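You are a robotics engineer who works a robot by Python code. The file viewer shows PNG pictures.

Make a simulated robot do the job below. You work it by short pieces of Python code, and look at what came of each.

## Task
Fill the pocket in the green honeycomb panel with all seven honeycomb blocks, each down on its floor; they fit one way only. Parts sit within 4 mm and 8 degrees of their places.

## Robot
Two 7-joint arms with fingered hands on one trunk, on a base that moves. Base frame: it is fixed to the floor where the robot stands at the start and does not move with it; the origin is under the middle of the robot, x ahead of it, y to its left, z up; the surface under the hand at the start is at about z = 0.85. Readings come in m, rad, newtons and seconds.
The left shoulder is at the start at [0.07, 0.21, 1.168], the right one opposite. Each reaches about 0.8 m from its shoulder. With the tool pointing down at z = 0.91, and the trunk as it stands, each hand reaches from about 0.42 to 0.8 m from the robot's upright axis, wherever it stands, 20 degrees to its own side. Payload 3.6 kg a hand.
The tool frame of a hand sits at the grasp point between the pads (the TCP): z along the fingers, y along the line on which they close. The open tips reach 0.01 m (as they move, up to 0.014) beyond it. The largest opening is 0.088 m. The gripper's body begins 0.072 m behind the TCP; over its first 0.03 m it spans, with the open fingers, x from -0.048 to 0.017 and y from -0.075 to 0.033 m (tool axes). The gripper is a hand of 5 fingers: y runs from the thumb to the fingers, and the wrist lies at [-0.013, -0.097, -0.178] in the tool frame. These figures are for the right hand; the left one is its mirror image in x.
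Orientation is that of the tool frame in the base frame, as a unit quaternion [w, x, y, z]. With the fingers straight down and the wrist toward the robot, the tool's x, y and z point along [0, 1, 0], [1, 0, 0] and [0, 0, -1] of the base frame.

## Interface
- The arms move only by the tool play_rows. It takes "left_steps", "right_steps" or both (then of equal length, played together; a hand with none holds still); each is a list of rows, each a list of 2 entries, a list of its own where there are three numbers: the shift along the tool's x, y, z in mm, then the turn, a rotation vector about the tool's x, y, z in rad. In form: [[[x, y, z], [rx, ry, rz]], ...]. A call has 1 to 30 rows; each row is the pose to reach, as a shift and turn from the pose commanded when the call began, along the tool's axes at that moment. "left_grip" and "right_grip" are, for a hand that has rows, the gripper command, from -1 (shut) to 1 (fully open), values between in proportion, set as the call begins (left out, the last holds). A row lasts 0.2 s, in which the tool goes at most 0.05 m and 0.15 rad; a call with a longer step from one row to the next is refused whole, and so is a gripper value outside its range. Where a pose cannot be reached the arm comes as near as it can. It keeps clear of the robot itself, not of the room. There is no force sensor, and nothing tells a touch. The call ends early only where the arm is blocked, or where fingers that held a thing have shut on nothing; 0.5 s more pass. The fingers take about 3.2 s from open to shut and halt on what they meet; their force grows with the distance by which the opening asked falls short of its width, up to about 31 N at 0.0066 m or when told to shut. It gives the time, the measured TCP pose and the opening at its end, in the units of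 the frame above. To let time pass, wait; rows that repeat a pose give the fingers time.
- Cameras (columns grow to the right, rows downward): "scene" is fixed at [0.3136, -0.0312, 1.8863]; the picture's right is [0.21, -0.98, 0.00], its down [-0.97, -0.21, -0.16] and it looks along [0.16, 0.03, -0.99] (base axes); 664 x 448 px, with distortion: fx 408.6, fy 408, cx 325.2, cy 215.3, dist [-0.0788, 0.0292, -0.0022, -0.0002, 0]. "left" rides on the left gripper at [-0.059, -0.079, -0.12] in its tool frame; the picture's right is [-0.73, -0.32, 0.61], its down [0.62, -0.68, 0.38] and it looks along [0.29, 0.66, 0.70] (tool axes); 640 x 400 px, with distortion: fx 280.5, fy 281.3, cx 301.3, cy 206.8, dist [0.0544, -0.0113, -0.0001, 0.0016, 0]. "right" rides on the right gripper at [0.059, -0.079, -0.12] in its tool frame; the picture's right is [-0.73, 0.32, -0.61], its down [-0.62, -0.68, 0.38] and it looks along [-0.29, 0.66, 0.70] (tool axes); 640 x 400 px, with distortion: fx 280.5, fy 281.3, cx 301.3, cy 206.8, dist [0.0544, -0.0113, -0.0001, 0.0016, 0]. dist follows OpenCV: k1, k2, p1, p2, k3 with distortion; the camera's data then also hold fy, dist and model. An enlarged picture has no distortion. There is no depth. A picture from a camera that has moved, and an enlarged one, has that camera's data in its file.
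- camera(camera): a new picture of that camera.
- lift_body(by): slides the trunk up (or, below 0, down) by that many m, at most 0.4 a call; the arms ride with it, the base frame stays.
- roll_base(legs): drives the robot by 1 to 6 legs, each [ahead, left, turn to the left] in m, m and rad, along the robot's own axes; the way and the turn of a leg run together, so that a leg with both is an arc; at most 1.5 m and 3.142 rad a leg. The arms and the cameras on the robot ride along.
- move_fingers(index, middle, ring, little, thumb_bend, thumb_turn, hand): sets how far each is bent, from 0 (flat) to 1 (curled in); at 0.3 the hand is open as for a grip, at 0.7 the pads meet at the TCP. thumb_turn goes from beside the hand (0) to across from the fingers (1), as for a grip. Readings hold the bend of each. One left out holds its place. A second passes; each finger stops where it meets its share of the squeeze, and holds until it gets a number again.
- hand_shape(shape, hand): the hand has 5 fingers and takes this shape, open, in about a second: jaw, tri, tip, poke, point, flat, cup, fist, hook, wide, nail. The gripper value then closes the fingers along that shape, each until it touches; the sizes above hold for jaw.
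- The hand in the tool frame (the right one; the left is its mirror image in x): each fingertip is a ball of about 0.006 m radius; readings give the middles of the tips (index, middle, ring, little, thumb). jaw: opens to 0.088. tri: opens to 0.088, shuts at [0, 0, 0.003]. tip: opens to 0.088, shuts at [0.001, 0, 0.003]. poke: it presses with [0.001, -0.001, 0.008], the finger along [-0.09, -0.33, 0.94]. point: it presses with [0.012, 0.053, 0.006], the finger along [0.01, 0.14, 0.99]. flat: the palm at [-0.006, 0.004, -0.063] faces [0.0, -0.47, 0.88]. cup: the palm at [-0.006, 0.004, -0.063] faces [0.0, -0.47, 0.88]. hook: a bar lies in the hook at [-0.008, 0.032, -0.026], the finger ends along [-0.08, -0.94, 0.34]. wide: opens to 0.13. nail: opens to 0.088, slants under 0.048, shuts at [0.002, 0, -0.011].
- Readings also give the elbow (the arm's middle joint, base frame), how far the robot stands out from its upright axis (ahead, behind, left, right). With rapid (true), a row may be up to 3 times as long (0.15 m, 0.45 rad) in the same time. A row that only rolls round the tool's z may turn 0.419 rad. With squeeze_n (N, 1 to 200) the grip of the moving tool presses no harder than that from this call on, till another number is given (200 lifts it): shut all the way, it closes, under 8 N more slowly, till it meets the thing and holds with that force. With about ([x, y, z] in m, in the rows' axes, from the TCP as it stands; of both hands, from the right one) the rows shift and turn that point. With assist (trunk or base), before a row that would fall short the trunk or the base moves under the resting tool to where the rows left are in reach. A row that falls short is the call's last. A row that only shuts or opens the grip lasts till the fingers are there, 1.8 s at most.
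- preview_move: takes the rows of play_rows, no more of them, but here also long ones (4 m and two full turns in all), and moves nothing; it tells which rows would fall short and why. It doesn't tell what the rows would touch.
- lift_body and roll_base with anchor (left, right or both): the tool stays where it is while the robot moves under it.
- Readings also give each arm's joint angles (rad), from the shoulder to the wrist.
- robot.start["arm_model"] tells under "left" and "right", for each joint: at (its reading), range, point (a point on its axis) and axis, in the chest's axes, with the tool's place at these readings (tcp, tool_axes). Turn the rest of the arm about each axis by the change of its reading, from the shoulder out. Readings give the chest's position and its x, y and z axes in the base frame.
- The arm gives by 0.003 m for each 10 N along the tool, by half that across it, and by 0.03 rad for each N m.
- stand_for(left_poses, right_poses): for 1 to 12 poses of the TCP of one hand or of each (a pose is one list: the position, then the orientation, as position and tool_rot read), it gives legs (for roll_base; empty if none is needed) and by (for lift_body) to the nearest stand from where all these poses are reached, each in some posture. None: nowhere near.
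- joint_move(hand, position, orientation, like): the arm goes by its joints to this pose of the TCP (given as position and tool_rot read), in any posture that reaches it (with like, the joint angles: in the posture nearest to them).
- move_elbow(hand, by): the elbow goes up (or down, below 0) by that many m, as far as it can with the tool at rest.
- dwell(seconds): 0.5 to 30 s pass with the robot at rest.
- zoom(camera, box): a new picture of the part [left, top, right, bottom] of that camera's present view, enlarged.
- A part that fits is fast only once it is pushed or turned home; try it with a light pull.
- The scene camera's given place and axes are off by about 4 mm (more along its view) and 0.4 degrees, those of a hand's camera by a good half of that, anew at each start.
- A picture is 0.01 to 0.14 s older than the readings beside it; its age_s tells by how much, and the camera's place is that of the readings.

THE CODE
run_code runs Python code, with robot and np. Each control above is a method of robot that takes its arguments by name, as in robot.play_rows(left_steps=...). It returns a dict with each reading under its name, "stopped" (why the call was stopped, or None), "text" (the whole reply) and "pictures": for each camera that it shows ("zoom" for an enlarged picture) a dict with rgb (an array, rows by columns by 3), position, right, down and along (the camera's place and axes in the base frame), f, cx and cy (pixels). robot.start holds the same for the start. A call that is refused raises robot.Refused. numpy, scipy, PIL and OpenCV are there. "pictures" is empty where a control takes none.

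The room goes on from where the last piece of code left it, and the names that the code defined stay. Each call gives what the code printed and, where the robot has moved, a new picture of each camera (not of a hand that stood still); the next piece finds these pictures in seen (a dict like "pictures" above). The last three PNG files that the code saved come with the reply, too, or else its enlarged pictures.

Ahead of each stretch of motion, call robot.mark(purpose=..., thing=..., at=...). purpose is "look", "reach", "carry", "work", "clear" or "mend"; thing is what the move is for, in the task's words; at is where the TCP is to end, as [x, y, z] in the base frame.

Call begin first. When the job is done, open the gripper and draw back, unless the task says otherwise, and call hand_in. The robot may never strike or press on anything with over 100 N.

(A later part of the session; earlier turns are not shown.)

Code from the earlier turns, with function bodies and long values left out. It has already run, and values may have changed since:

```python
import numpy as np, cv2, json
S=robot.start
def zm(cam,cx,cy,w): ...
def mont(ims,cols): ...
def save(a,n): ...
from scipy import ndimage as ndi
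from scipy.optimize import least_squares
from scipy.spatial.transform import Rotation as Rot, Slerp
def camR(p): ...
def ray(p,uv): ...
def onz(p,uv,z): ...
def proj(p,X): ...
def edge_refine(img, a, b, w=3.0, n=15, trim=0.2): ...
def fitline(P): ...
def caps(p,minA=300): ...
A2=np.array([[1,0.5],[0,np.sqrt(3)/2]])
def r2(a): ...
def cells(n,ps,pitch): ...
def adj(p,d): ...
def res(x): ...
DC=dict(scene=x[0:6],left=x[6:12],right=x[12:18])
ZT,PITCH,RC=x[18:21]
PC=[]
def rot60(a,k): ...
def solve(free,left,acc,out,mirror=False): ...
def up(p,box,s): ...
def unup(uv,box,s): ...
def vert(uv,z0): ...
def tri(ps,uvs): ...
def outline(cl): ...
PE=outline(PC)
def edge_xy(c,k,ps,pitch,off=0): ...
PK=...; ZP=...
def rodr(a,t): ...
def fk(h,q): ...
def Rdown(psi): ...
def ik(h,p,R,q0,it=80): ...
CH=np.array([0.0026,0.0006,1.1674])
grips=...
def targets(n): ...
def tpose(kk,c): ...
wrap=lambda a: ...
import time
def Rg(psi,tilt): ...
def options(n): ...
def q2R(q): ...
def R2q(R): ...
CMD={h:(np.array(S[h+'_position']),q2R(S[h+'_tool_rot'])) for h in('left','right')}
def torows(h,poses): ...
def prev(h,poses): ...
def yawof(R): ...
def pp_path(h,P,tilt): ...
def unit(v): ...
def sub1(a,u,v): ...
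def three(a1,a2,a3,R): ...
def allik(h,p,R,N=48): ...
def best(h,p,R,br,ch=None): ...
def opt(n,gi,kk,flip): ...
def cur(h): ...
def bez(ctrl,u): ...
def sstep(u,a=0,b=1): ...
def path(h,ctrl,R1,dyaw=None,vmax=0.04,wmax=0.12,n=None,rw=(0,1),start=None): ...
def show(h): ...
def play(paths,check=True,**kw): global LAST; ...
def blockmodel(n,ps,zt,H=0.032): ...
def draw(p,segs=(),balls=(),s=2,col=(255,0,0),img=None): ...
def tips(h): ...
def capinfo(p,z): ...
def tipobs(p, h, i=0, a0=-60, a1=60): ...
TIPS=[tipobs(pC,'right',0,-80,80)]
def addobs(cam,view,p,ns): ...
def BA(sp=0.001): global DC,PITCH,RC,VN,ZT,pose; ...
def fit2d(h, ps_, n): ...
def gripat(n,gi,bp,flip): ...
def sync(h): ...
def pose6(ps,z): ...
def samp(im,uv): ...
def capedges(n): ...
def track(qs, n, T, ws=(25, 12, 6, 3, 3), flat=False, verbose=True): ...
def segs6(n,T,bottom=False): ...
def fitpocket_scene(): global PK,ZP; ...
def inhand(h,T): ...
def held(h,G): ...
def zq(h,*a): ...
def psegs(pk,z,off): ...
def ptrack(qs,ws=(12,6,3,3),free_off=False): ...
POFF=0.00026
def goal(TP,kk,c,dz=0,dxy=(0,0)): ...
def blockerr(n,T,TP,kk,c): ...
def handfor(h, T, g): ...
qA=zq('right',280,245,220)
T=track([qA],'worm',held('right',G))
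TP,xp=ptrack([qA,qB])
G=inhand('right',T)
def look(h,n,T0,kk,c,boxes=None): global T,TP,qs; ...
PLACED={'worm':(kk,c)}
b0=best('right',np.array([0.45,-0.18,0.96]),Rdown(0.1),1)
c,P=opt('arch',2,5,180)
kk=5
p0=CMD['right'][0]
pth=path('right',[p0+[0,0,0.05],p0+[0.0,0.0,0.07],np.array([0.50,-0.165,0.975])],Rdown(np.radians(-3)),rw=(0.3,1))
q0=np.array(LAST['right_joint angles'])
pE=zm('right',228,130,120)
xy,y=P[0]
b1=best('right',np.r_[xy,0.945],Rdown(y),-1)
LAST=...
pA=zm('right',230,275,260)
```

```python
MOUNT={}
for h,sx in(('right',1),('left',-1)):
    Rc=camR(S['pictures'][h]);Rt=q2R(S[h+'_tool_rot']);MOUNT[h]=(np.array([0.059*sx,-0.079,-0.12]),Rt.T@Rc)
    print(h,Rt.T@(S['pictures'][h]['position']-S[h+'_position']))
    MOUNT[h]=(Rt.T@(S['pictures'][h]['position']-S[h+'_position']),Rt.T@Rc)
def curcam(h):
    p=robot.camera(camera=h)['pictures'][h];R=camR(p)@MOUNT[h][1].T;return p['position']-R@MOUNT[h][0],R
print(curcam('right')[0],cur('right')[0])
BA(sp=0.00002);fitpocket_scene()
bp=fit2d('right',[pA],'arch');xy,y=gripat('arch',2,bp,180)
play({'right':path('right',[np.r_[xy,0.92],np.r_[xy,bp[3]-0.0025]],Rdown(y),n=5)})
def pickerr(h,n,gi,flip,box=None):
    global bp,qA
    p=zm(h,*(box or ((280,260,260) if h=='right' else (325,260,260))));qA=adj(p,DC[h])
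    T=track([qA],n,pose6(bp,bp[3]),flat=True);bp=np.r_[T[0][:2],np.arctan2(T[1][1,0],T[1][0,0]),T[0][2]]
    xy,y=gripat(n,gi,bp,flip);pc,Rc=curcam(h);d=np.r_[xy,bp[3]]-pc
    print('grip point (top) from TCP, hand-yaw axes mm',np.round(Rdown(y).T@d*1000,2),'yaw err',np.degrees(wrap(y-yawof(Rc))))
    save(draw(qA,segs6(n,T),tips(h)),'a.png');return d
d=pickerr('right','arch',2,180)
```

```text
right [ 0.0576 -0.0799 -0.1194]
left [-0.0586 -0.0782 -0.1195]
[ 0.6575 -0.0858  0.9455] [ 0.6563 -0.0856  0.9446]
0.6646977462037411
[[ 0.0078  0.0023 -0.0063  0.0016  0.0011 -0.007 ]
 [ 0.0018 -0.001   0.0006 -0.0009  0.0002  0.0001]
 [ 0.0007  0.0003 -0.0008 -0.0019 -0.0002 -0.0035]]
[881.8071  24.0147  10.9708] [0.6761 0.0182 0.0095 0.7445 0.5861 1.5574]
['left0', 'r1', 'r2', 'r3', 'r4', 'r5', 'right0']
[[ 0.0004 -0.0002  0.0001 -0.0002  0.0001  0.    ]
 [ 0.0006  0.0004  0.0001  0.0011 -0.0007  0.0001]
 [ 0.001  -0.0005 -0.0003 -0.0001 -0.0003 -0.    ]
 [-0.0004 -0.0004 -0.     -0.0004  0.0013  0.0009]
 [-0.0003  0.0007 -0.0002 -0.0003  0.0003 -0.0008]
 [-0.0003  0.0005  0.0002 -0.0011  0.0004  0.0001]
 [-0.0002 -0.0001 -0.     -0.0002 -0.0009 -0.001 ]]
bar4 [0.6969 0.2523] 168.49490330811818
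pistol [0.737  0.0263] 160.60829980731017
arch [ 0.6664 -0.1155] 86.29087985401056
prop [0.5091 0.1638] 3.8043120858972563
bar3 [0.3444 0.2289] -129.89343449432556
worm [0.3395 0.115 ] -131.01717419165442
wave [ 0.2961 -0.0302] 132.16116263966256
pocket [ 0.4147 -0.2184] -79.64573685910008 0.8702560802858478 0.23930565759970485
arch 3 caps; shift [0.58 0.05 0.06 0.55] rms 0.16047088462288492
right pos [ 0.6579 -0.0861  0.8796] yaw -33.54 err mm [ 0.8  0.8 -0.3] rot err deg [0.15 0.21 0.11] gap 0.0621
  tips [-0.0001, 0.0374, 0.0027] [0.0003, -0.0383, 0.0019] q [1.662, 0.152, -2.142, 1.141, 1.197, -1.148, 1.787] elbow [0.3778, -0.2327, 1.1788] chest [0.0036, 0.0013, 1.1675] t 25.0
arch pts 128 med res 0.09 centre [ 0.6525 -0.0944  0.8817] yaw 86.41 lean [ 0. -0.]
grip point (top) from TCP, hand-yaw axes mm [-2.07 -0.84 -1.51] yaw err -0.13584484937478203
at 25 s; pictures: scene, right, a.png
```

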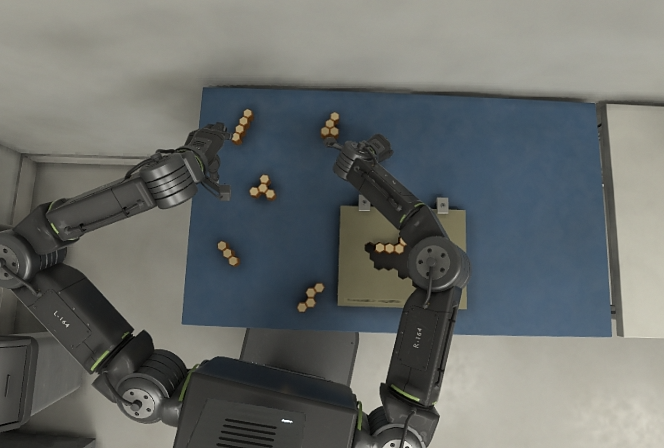

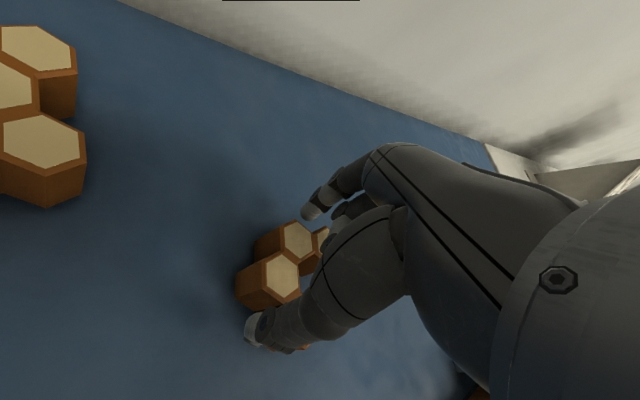

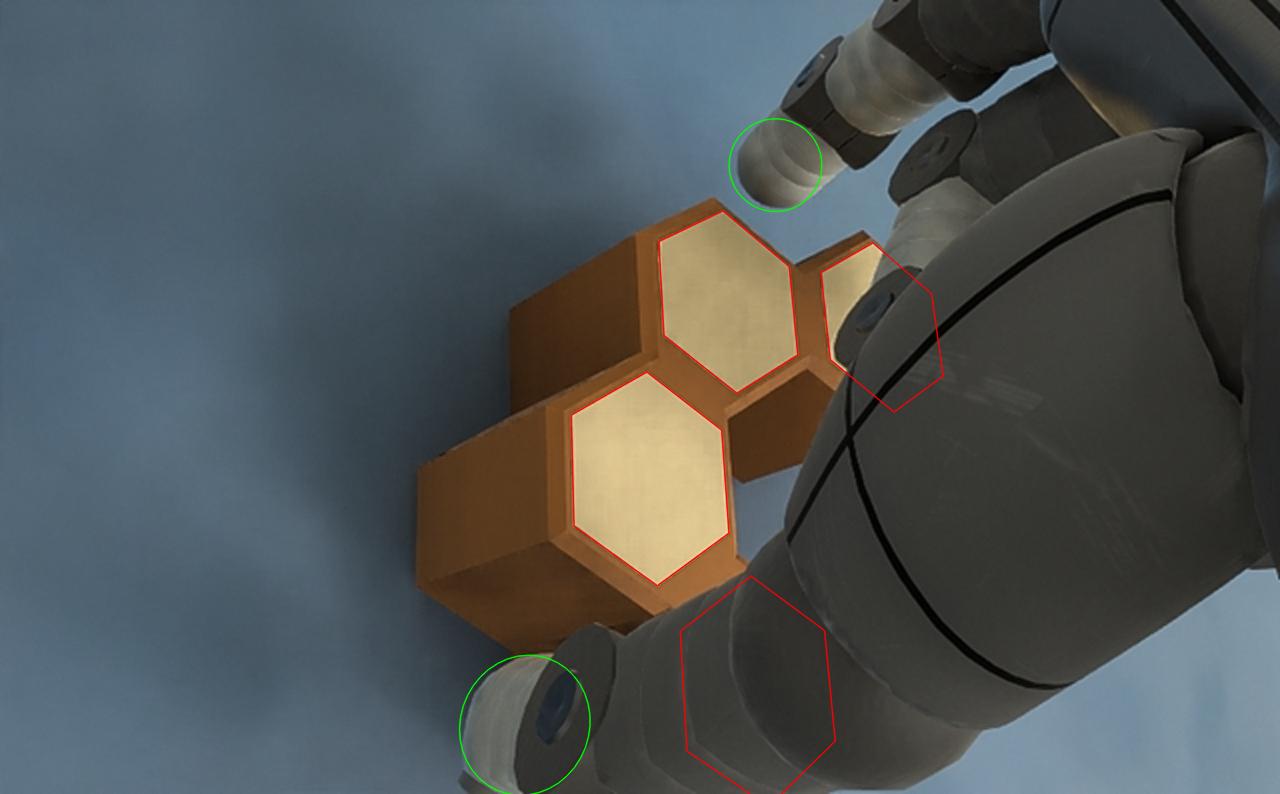

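```python
for h,sx in(('right',1),('left',-1)): MOUNT[h]=(np.array([0.0587*sx,-0.079,-0.1197]),MOUNT[h][1])
d=pickerr('right','arch',2,180)
t=(CMD['right'][0]+d-[0,0,0.0026],CMD['right'][1])
play({'right':[t,t,t]},right_grip=-1,squeeze_n=14)
def gripcheck(h,n,T0):
    global T,G,qA
    qA=zq(h,*((280,260,240) if h=='right' else (325,260,240)));T=track([qA],n,T0)
    pc,Rc=curcam(h);G=(Rc.T@(T[0]-pc),Rc.T@T[1])
    print('TCP in block',np.round(T[1].T@(pc-T[0])*1000,1),'tips',[np.round(T[1].T@(pc+Rc@np.array(LAST[h+'_fingertips'][i])-T[0])*1000,1) for i in(0,4)])
    save(draw(qA,segs6(n,T,True),tips(h)),'a.png')
gripcheck('right','arch',pose6(bp,bp[3]))
```

```text
arch pts 128 med res 0.10 centre [ 0.6525 -0.0944  0.8817] yaw 86.41 lean [ 0. -0.]
grip point (top) from TCP, hand-yaw axes mm [-0.97  0.1  -1.83] yaw err -0.1344749770388146
right pos [ 0.6573 -0.0876  0.8782] yaw -33.54 err mm [ 0.7  0.2 -0.9] rot err deg [0.19 0.36 0.11] gap 0.0422
  tips [0.0004, 0.0262, 0.0033] [0.0001, -0.0291, 0.0026] q [1.66, 0.154, -2.143, 1.147, 1.194, -1.148, 1.791] elbow [0.3777, -0.2314, 1.1803] chest [0.0036, 0.0013, 1.1675] t 26.2
arch pts 121 med res 0.11 centre [ 0.6513 -0.0935  0.8828] yaw 86.39 lean [-0.   -0.18]
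TCP in block [27.4 11.6 -3.3] tips [array([ 14.7, -11.3,  -6.8]), array([42.1, 36.8, -5.7])]
at 26 s; pictures: scene, right, a.png
```

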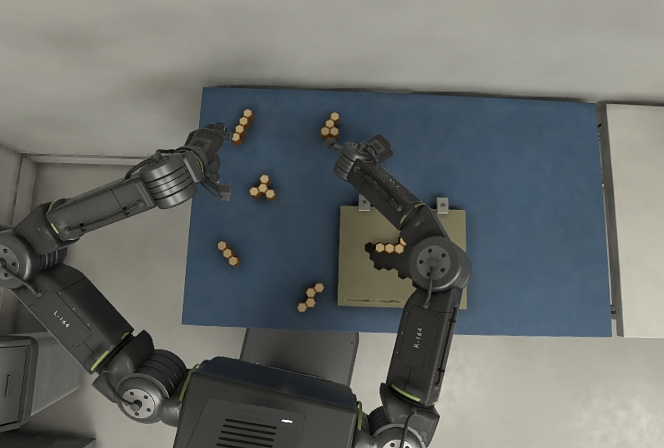

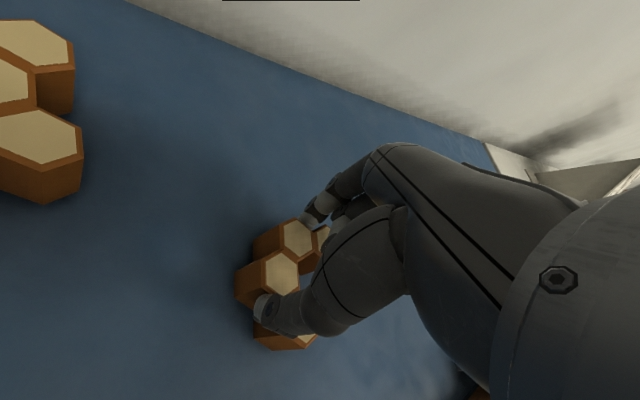

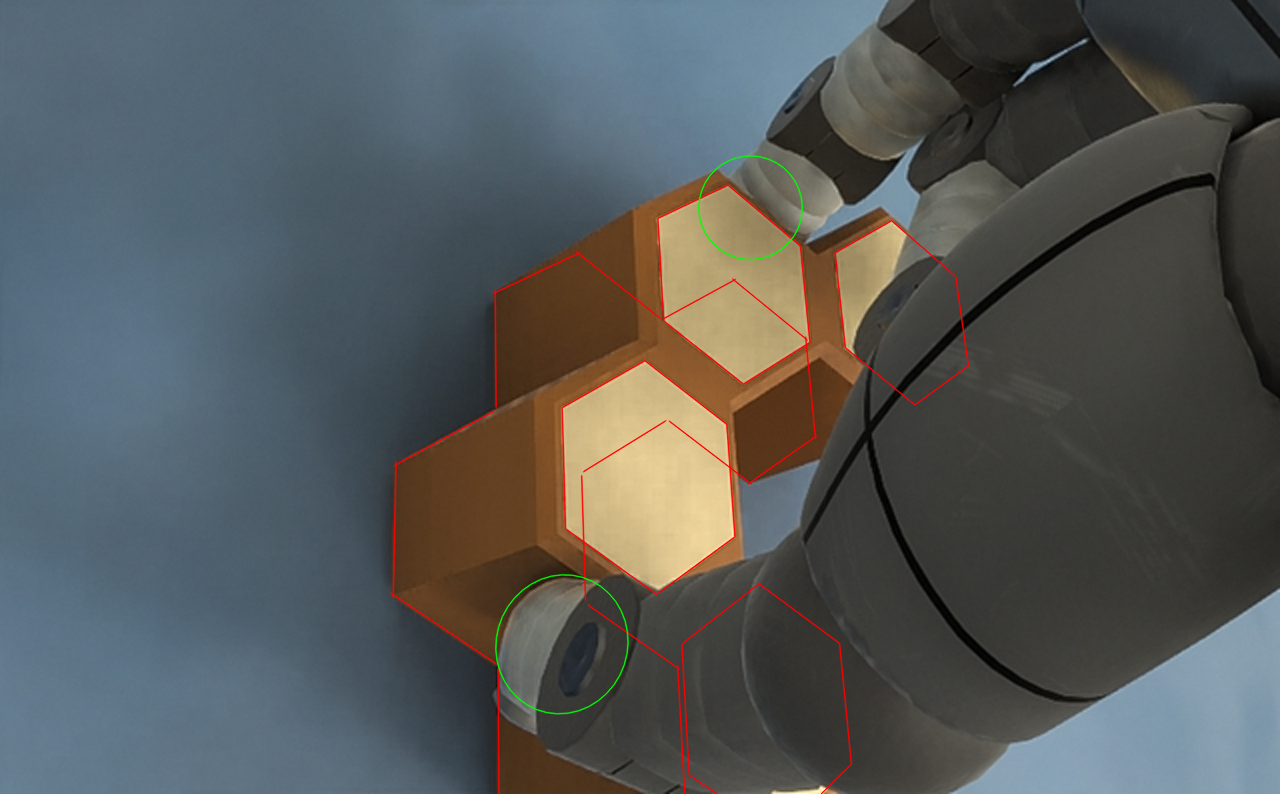

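```python
c,P=opt('arch',2,5,180);kk=5;xy2,y2=P[1]
robot.mark(purpose='carry',thing='arch-shaped honeycomb block',at=[*map(float,xy2),0.883])
p0,R0=CMD['right']
play({'right':[(p0+[0,0,0.005],R0),(p0+[0,0,0.014],R0)]})
def held(h,G): p,R=curcam(h);return p+R@G[0],R@G[1]
gripcheck('right','arch',held('right',G))
```

```text
right pos [ 0.6568 -0.0871  0.8923] yaw -33.54 err mm [ 0.2  0.7 -0.8] rot err deg [0.15 0.21 0.11] gap 0.04
  tips [0.0007, 0.0258, 0.0037] [-0.0002, -0.0285, 0.0027] q [1.686, 0.168, -2.129, 1.169, 1.204, -1.168, 1.78] elbow [0.3749, -0.2376, 1.1881] chest [0.0035, 0.0012, 1.1675] t 27.1
arch pts 125 med res 0.11 centre [ 0.6525 -0.0934  0.8946] yaw 87.53 lean [-0.39 -0.62]
TCP in block [27.6 11.7 -3.1] tips [array([ 14.9, -10.7,  -6.9]), array([42. , 36.3, -5.7])]
at 27 s; pictures: scene, right, a.png
```

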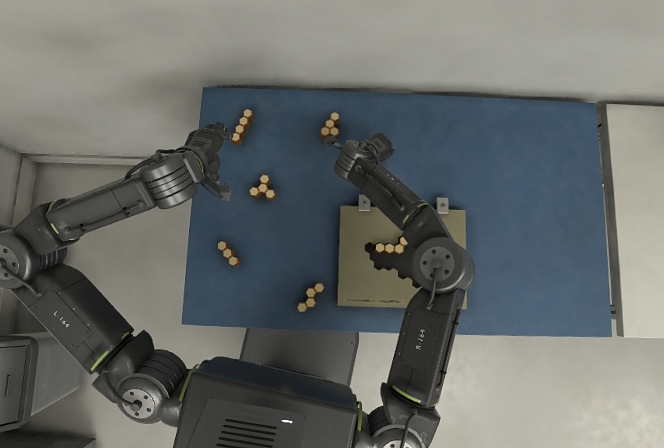

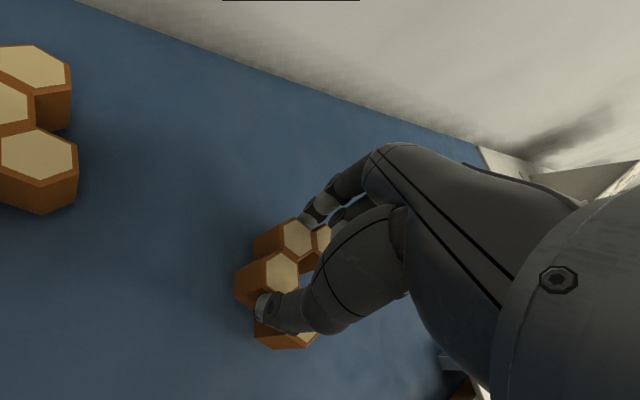

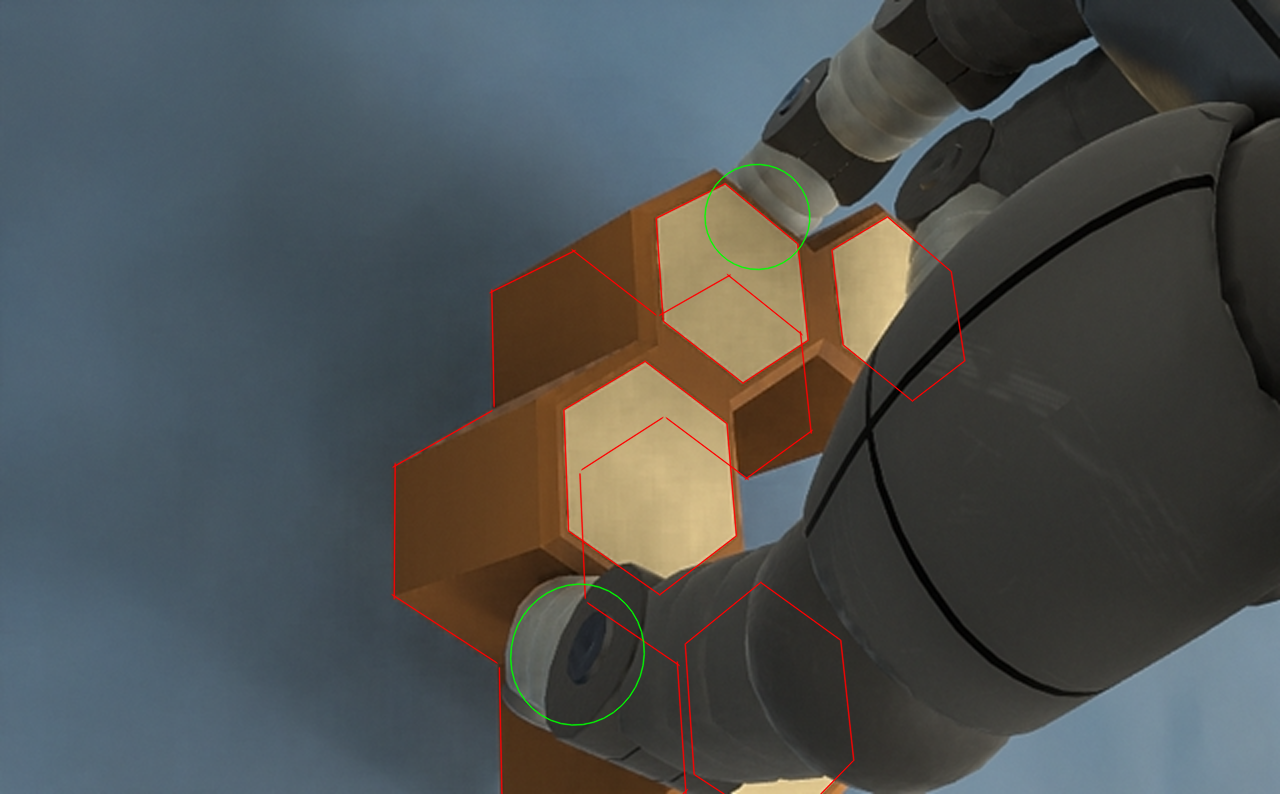

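```python
def TP0(): return np.r_[PK[:2],ZP+0.0007],Rot.from_rotvec([0,0,PK[2]]).as_matrix()
def handat(G,g): R=g[1]@G[1].T;return g[0]-R@G[0],R
p1,R1=handat(G,goal(TP0(),kk,c,0.023));p0=CMD['right'][0]
pth=path('right',[p0+[0,0,0.06],(p0+p1)/2+[0,0,0.06],p1+[0,0,0.06],p1+[0,0,0.03],p1],R1,vmax=0.035,wmax=0.135,rw=(0.03,0.85));print(np.array([np.r_[p,np.degrees(yawof(R))] for p,R in pth]))
play({'right':pth})
look('right','arch',held('right',G),kk,c)
```

```text
[[  0.6548  -0.0891   0.9041 -33.5964]
 [  0.6429  -0.0977   0.9205 -30.0008]
 [  0.6246  -0.1109   0.9318 -22.5062]
 [  0.608   -0.1228   0.9383 -15.0115]
 [  0.5923  -0.1341   0.9428  -7.5169]
 [  0.5773  -0.145    0.9461  -0.0223]
 [  0.5627  -0.1555   0.9485   7.4723]
 [  0.5486  -0.1657   0.9504  14.9669]
 [  0.5349  -0.1756   0.9518  22.4615]
 [  0.5215  -0.1852   0.9526  29.9561]
 [  0.5086  -0.1945   0.9531  37.4507]
 [  0.4959  -0.2037   0.9532  44.9452]
 [  0.4837  -0.2125   0.9529  52.4398]
 [  0.4717  -0.2211   0.9521  59.9343]
 [  0.4601  -0.2295   0.9509  67.4289]
 [  0.4487  -0.2377   0.9491  74.9234]
 [  0.4377  -0.2457   0.9464  82.4179]
 [  0.4267  -0.2536   0.9424  89.9124]
 [  0.4149  -0.2621   0.9348  97.4069]
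 [  0.4061  -0.2684   0.9173  99.4335]
 [  0.4056  -0.2688   0.9061  99.4335]]
right pos [ 0.406  -0.2686  0.9063] yaw 99.29 err mm [0.4 0.2 0.2] rot err deg [-0.11 -0.18 -0.15] gap 0.04
  tips [0.0017, 0.0247, 0.0031] [-0.0002, -0.0285, 0.0027] q [1.716, 1.279, -2.005, 1.89, 2.173, -1.058, -1.395] elbow [0.1846, -0.4966, 1.1732] chest [0.004, -0.001, 1.1674] t 32.5
arch pts 252 med res 0.14 centre [ 0.4124 -0.2693  0.9091] yaw -140.83 lean [0.25 0.28]
pocket pts 305 med res 0.14 shift mm [-1.12 -0.08 -0.46] rot deg [-0.02  0.48  0.03] off 0.26
arch vs place (pocket axes): top [ 1.71 -0.23 24.12] bottom [ 1.87 -0.13 24.12] rot deg [ 0.18 -0.3  -1.21]
at 32 s; pictures: scene, right, a.png
```

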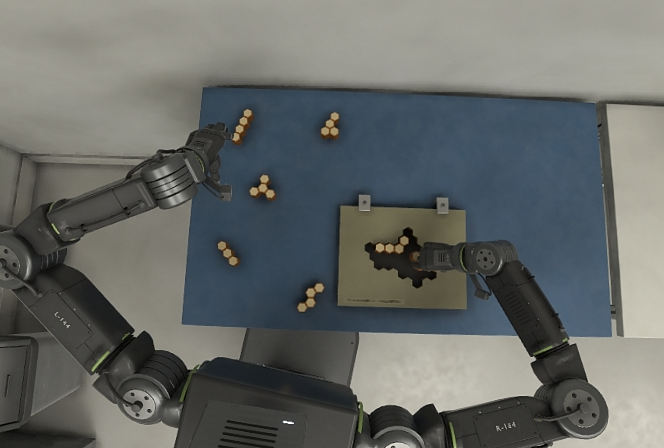

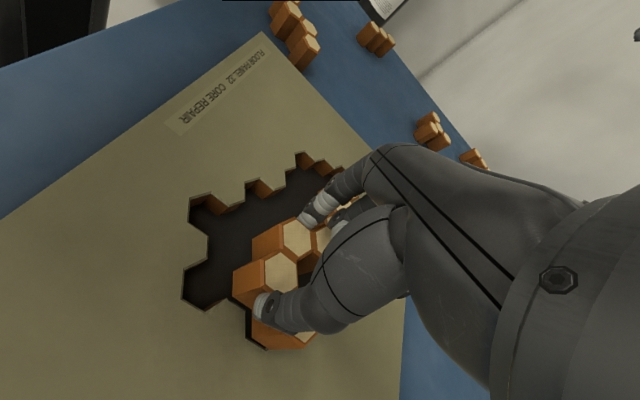

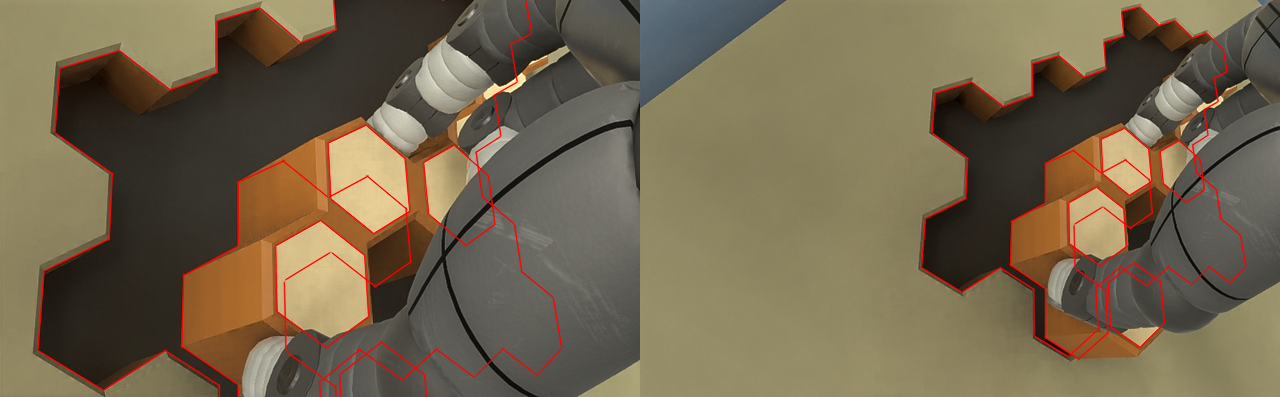

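```python
def handfor(h,T,g):
    p,R=curcam(h);dR=g[1]@T[1].T;return CMD[h][0]+(g[0]+dR@(p-T[0])-p),dR@CMD[h][1]
def regrab(h):
    global G
    pc,Rc=curcam(h);G=(Rc.T@(T[0]-pc),Rc.T@T[1])
def lower(h,n,dzs,dxy=(0,0)):
    regrab(h);p1,R1=handfor(h,T,goal(TP,kk,c,0,dxy))
    play({h:[(p1+[0,0,d/1000],R1) for d in dzs]})
    look(h,n,held(h,G),kk,c)
lower('right','arch',[21,18.7])
```

```text
right pos [ 0.4057 -0.2659  0.9011] yaw 100.67 err mm [0.4 1.3 0.4] rot err deg [0.02 0.2  0.02] gap 0.04
  tips [0.0017, 0.0247, 0.0031] [-0.0002, -0.0285, 0.0027] q [1.696, 1.262, -2.004, 1.871, 2.19, -1.065, -1.428] elbow [0.1895, -0.4946, 1.1705] chest [0.0042, -0.001, 1.1674] t 33.2
arch pts 256 med res 0.13 centre [ 0.413  -0.266   0.9036] yaw -139.32 lean [ 0.85 -0.3 ]
pocket pts 299 med res 0.20 shift mm [ 0.07 -0.2   1.44] rot deg [ 0.1  -0.39 -0.18] off 0.26
arch vs place (pocket axes): top [-1.67  0.55 16.78] bottom [-1.89 -0.1  16.78] rot deg [-1.19  0.42  0.5 ]
at 33 s; pictures: scene, right, a.png
```

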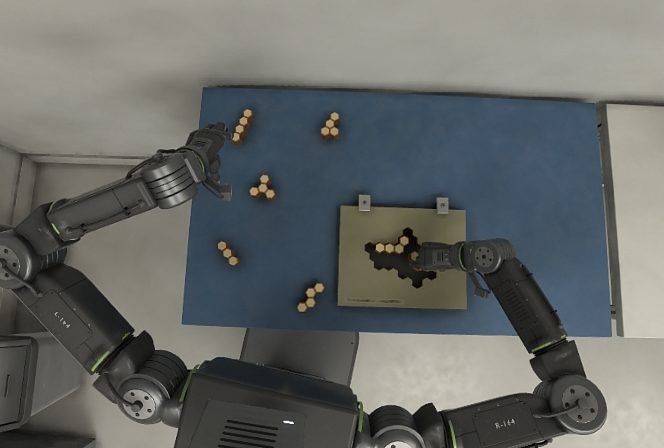

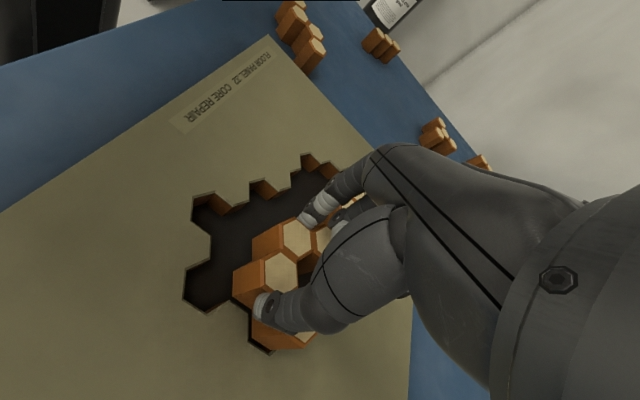

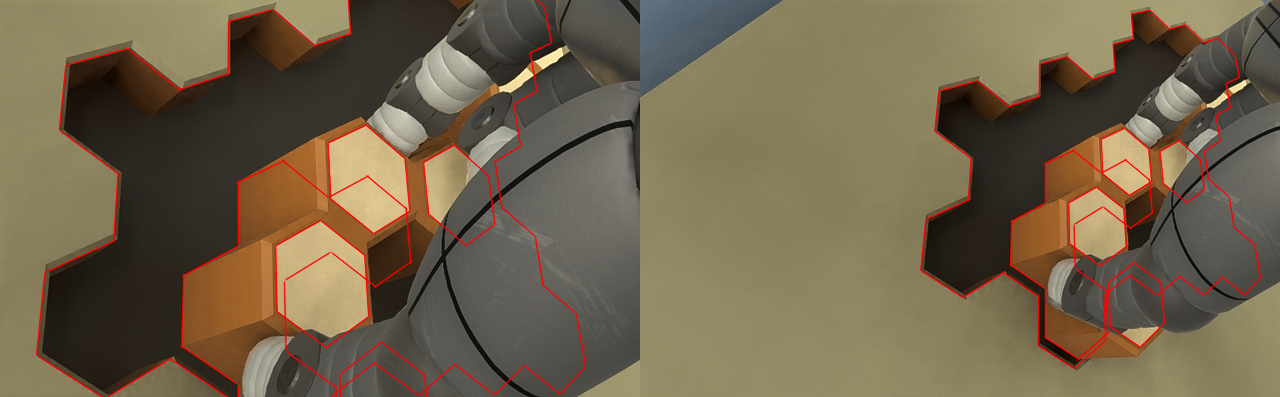

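```python
qC=zq('right',225,250,150);save(draw(qC,[]),'a.png')
qD=zq('right',245,320,120);save(draw(qD,[(TP[0]+TP[1]@a,TP[0]+TP[1]@b) for a,b in psegs(np.zeros(3),0,POFF)]),'b.png')
qE=zq('right',275,180,140);save(draw(qE,[(TP[0]+TP[1]@a,TP[0]+TP[1]@b) for a,b in psegs(np.zeros(3),0,POFF)]),'c.png')
```

```text
at 33 s; pictures: a.png, b.png, c.png
```

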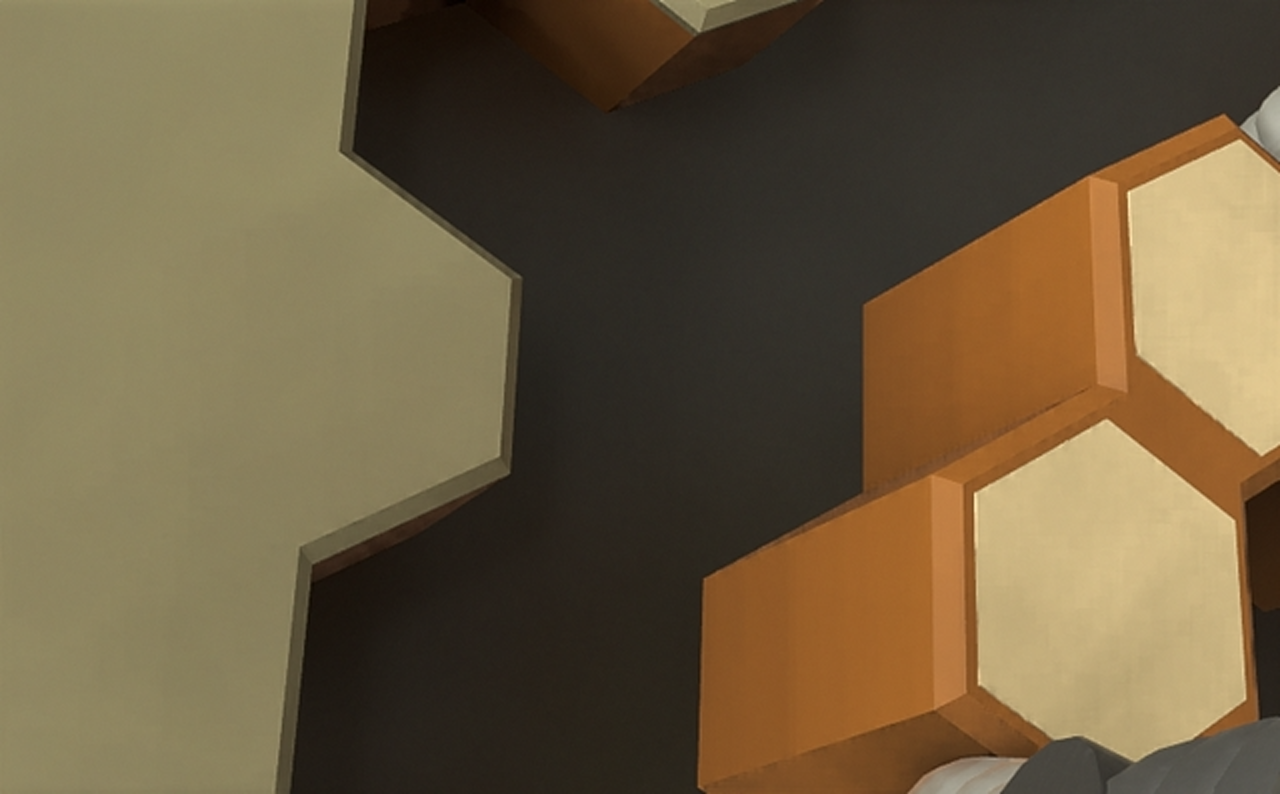

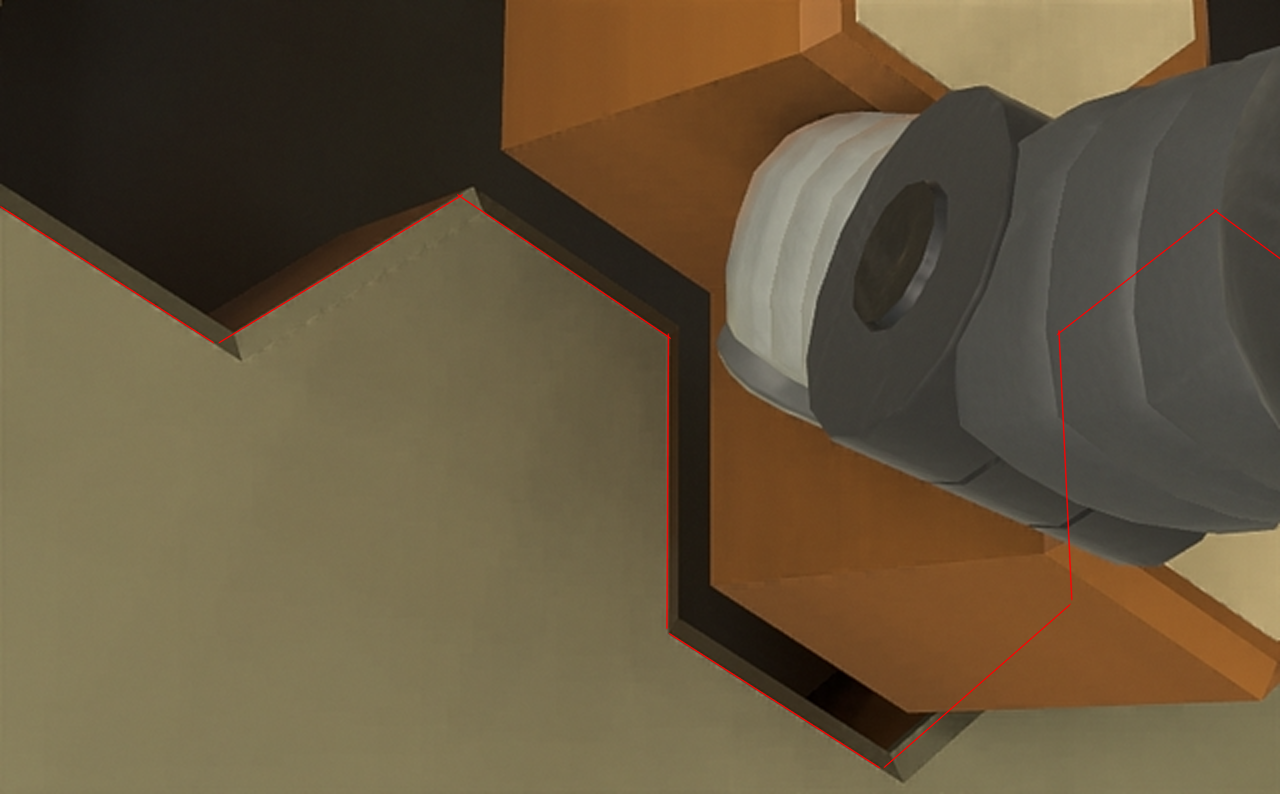

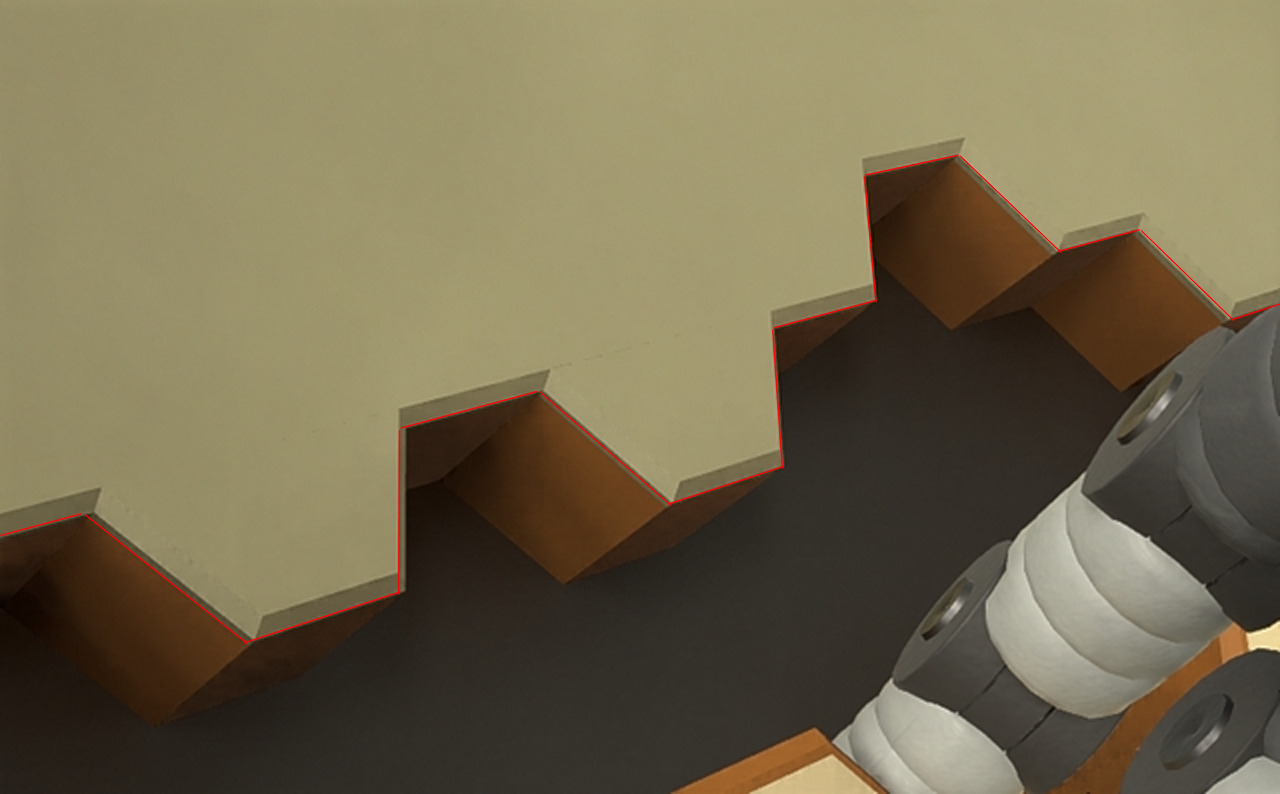

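```python
CHF=0.0012;FLOOR=0.0166
PCS=set(PC);PCxy=np.array(PC)@A2.T
def inpocket(xy): return (np.linalg.norm(xy[:,None]/PITCH-PCxy[None],axis=2).min(1)<0.5)
def ptrack(qs,free=False,rng=0.003):
    B=[]
    for c_,k in PE:
        a,b,n=edge_xy(c_,k,np.zeros(3),PITCH,0)
        for s in np.linspace(0.2,0.8,6): B.append((np.r_[a+s*(b-a),0],np.r_[unit(b-a),0],np.r_[n,0]))
    B=np.array(B);x=np.r_[PK[:2],ZP+0.0005,0,0,PK[2],POFF,CHF,FLOOR];x0=x.copy();ez=np.array([0,0,1.])
    mk=lambda x:(x[:3],Rot.from_rotvec([x[3],x[4],0]).as_matrix()@Rot.from_rotvec([0,0,x[5]]).as_matrix())
    def pts(x,I,ty): return B[I,0]+B[I,2]*(x[6]+x[7]*(ty==1))[:,None]+ez*(x[7]*(ty==1)-x[8]*(ty==2))[:,None]
    t,R=mk(x);D=[]
    for q in qs:
        cam=R.T@(q['position']-t);v=cam-B[:,0];sl=(v*B[:,2]).sum(1)/v[:,2]
        fl=B[:,0]-ez*FLOOR;cr=fl+(cam-fl)*(FLOOR/(cam-fl)[:,2])[:,None]
        Is=[np.where(sl<0.8)[0],np.where((sl<0.8)|(sl>1.0))[0],np.where((sl<-0.15)&inpocket(cr[:,:2]))[0]]
        I=np.concatenate(Is);ty=np.concatenate([np.full(len(a),k) for k,a in enumerate(Is)])
        X=t+pts(x,I,ty)@R.T;u=proj(q,X);im=q['rgb'].astype(float)
        V=samp(im,proj(q,X+np.where((ty==2)[:,None],ez*0.005,(B[I,2]*0.0045+ez*CHF*(ty==0)[:,None]))@R.T));r,g,b=V.T
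        ok=np.where(ty==2,(r>25)&(g<0.78*r)&(b<0.6*r),(g>40)&(g>0.9*r)&(b<0.85*g))&(u[:,0]>3)&(u[:,1]>3)&(u[:,0]<im.shape[1]-4)&(u[:,1]<im.shape[0]-4)
        if not ok.any(): continue
        I,ty,X,u=I[ok],ty[ok],X[ok],u[ok];tg=proj(q,X+1e-4*B[I,1]@R.T)-u;tg/=np.linalg.norm(tg,axis=1)[:,None];nn=np.c_[-tg[:,1],tg[:,0]]
        J=np.stack([((proj(q,X+1e-4*e)-u)*nn).sum(1)/1e-4 for e in np.eye(3)],1);w=np.ceil(np.abs(J).sum(1).max()*rng)+2
        o=np.arange(-w,w+.01,0.25);Vs=[samp(im,u[:,None]+k*tg[:,None]+o[None,:,None]*nn[:,None]) for k in(-1.5,0,1.5)]
        bad=ndi.binary_dilation(np.min(Vs,axis=(0,3))<0,np.ones((1,17),bool))
        gr=np.linalg.norm(ndi.gaussian_filter1d(np.sqrt(np.maximum(np.mean(Vs,0),0)+5),1.5,axis=1,order=1),axis=2)*4;gr[bad]=0
        pk=(gr==ndi.maximum_filter1d(gr,9,axis=1))&(gr>0.5)&(gr>0.3*ndi.maximum_filter1d(gr,21,axis=1))
        sc=ndi.gaussian_filter1d(pk*np.minimum(gr,1.5),3,axis=1);D.append((q,I,ty,u,nn,J,o,pk,sc))
    a=np.arange(-rng,rng+1e-6,0.0002);Gd=np.stack(np.meshgrid(a,a,a),-1).reshape(-1,3).astype(np.float32);tot=np.zeros(len(Gd))
    for q,I,ty,u,nn,J,o,pk,sc in D:
        idx=np.clip(np.round((Gd@J[::2].T.astype(np.float32)-o[0])*4).astype(np.int32),0,len(o)-1);tot+=sc[::2][np.arange(idx.shape[1])[None],idx].sum(1)
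    x[:3]+=Gd[tot.argmax()]
    for gate in(2,1.5,1.2,1.0):
        Gs=[];t,R=mk(x)
        for q,I,ty,u,nn,J,o,pk,sc in D:
            e=((proj(q,t+pts(x,I,ty)@R.T)-u)*nn).sum(1);dd=np.where(pk,np.abs(o[None]-e[:,None]),99);j=dd.argmin(1);ok=dd.min(1)<gate
            if ok.any(): Gs.append((q,I[ok],ty[ok],(u+o[j][:,None]*nn)[ok],nn[ok]))
        def f(x):
            t,R=mk(x);return np.concatenate([((proj(q,t+pts(x,I,ty)@R.T)-U)*N).sum(1) for q,I,ty,U,N in Gs]+[x[3:5]*300,(x[6:]-x0[6:])*(1 if free else 1e6)])
        s=least_squares(f,x,x_scale=[1e-3]*3+[0.02]*3+[1e-4]*3,loss='soft_l1',f_scale=0.4);x=s.x
    print('pocket pts',len(s.fun)-5,'of',sum(len(d[1]) for d in D),'med res %.2f'%np.median(np.abs(s.fun)),'shift mm',np.round((x[:3]-np.r_[PK[:2],ZP])*1000,2),'rot deg',np.round(np.degrees(x[3:6]-[0,0,PK[2]]),2),np.round(x[6:]*1000,2) if free else '')
    return mk(x),x
t0=time.time();ptrack([qC,qD,qE],True);ptrack(qs,True);TP,xp=ptrack(qs);print(time.time()-t0);blockerr('arch',T,TP,kk,c)
save(draw(qD,[(TP[0]+TP[1]@a,TP[0]+TP[1]@b) for a,b in psegs(np.zeros(3),0,POFF)]+segs6('arch',T,True)),'b.png')
```

```text
pocket pts 258 of 325 med res 0.09 shift mm [0.33 1.04 0.31] rot deg [-0.    0.01 -0.04] [ 0.26  1.23 16.75]
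pocket pts 478 of 632 med res 0.11 shift mm [0.28 1.02 0.36] rot deg [ 0.    0.03 -0.03] [ 0.23  1.25 16.73]
pocket pts 478 of 632 med res 0.13 shift mm [0.28 1.03 0.35] rot deg [-0.02 -0.   -0.03] 
0.6089937686920166
arch vs place (pocket axes): top [-0.5  -0.23 17.75] bottom [-0.75 -0.65 17.76] rot deg [-0.78  0.47  0.35]
at 33 s; pictures: b.png
```

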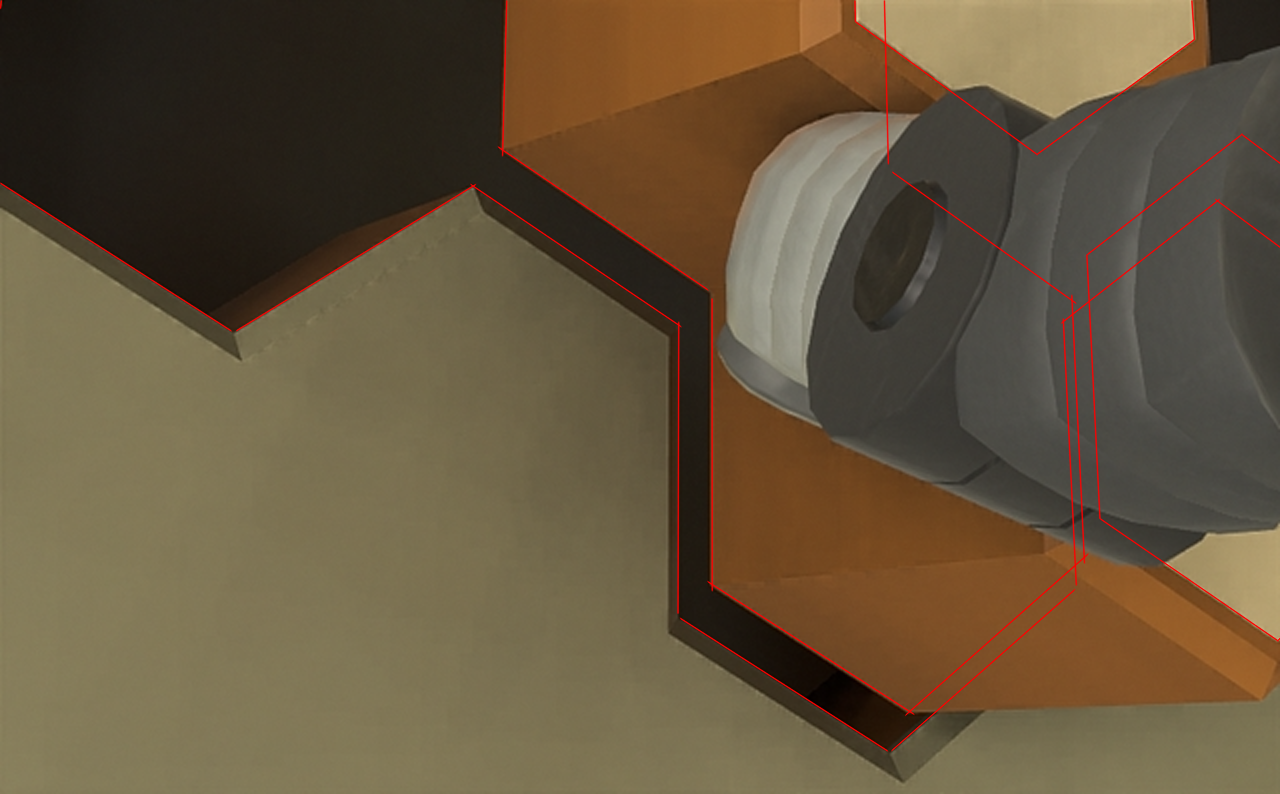

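```python
FLOOR=0.0168;POFF=0.00025
lower('right','arch',[16.5,13,8,3.5,1,0.2],(0.0001,0))
```

```text
right pos [ 0.4054 -0.2679  0.8838] yaw 100.10 err mm [-0.3 -0.1  0.8] rot err deg [ 0.09  0.1  -0.2 ] gap 0.04
  tips [0.0017, 0.0247, 0.0031] [-0.0002, -0.0285, 0.0027] q [1.656, 1.26, -2.011, 1.868, 2.168, -1.014, -1.449] elbow [0.1899, -0.4931, 1.1668] chest [0.0041, -0.001, 1.1674] t 34.6
arch pts 253 med res 0.14 centre [ 0.4123 -0.2683  0.8866] yaw -139.68 lean [-0.18  0.03]
pocket pts 369 of 513 med res 0.14 shift mm [-0.62 -0.04  0.22] rot deg [-0.09  0.05 -0.03] 
arch vs place (pocket axes): top [ 0.78 -0.3   0.85] bottom [ 0.77 -0.17  0.85] rot deg [ 0.24  0.02 -0.  ]
at 35 s; pictures: scene, right, a.png
```

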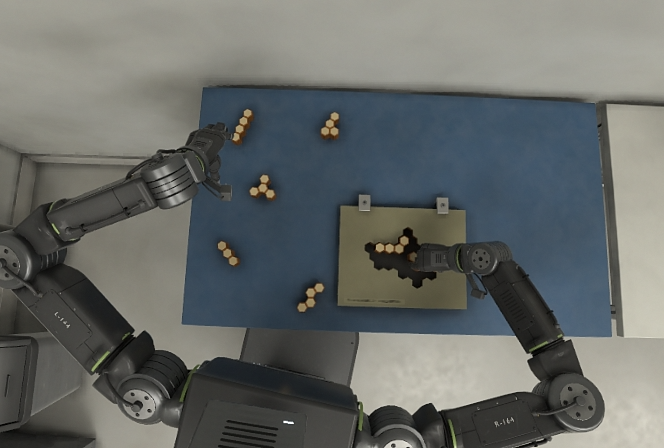

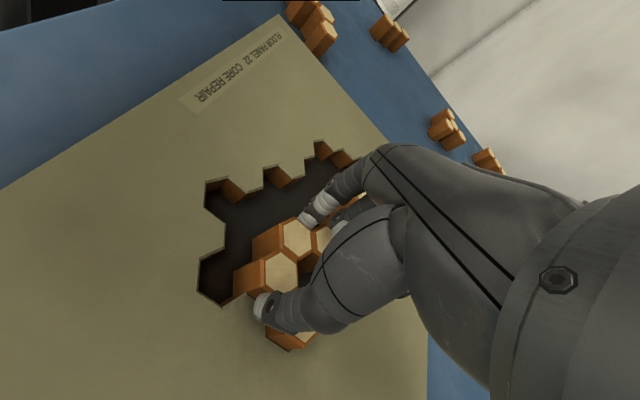

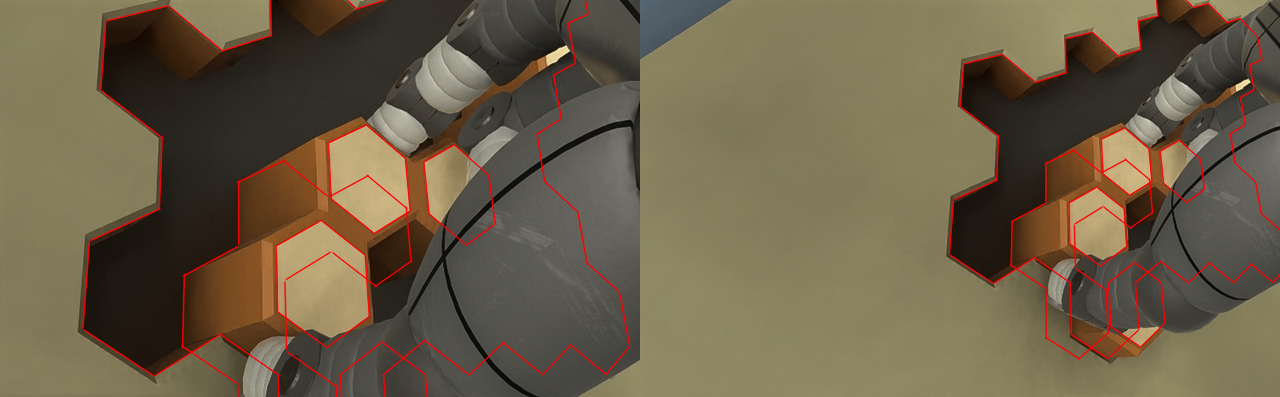

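```python
robot.mark(purpose='clear',thing='arch-shaped honeycomb block',at=[0.44,-0.48,0.97])
t=(CMD['right'][0]-[0,0,0.0004],CMD['right'][1])
play({'right':[CMD['right']]},right_grip=0.35)
look('right','arch',T,kk,c);PLACED['arch']=(kk,c)
grips['pistol'][2]=((1-0.04,0.08),0,71)
c,P=opt('pistol',2,3,180);kk=3;print(P)
robot.mark(purpose='reach',thing='pistol-shaped honeycomb block',at=[*map(float,P[0][0]),0.88])
LAST=robot.hand_shape(shape='tip',hand='left');show('left')
```

```text
right pos [ 0.4055 -0.2681  0.8839] yaw 100.10 err mm [-0.2 -0.3  0.9] rot err deg [ 0.09  0.1  -0.2 ] gap 0.0606
  tips [-0.0002, 0.036, 0.0032] [-0.0002, -0.0369, 0.0032] q [1.656, 1.26, -2.011, 1.868, 2.168, -1.014, -1.449] elbow [0.1899, -0.4931, 1.1668] chest [0.004, -0.001, 1.1674] t 36.0
arch pts 262 med res 0.16 centre [ 0.4124 -0.2684  0.8858] yaw -139.67 lean [-0.25  0.02]
pocket pts 357 of 488 med res 0.13 shift mm [-0.57 -0.06  0.25] rot deg [-0.09  0.03 -0.03] 
arch vs place (pocket axes): top [ 0.8  -0.27  0.04] bottom [ 0.79 -0.12  0.04] rot deg [ 0.28  0.02 -0.  ]
[(array([0.7138, 0.0327]), np.float64(-0.33844901592205545)), (array([ 0.3807, -0.2734]), np.float64(-1.3900803433683038))]
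left pos [0.5057 0.2114 1.1132] yaw 0.16 err mm [ 0.1 -0.2  0.8] rot err deg [ 0.08  0.08 -0.  ] gap 0.0882
  tips [-0.0016, 0.0493, 0.0024] [-0.0002, -0.0504, 0.001] q [1.937, 1.031, -1.588, 2.058, 1.321, -1.414, 1.049] elbow [0.2403, 0.4599, 1.2331] chest [0.004, -0.001, 1.1674] t 36.9
at 37 s; pictures: scene, right, a.png
```

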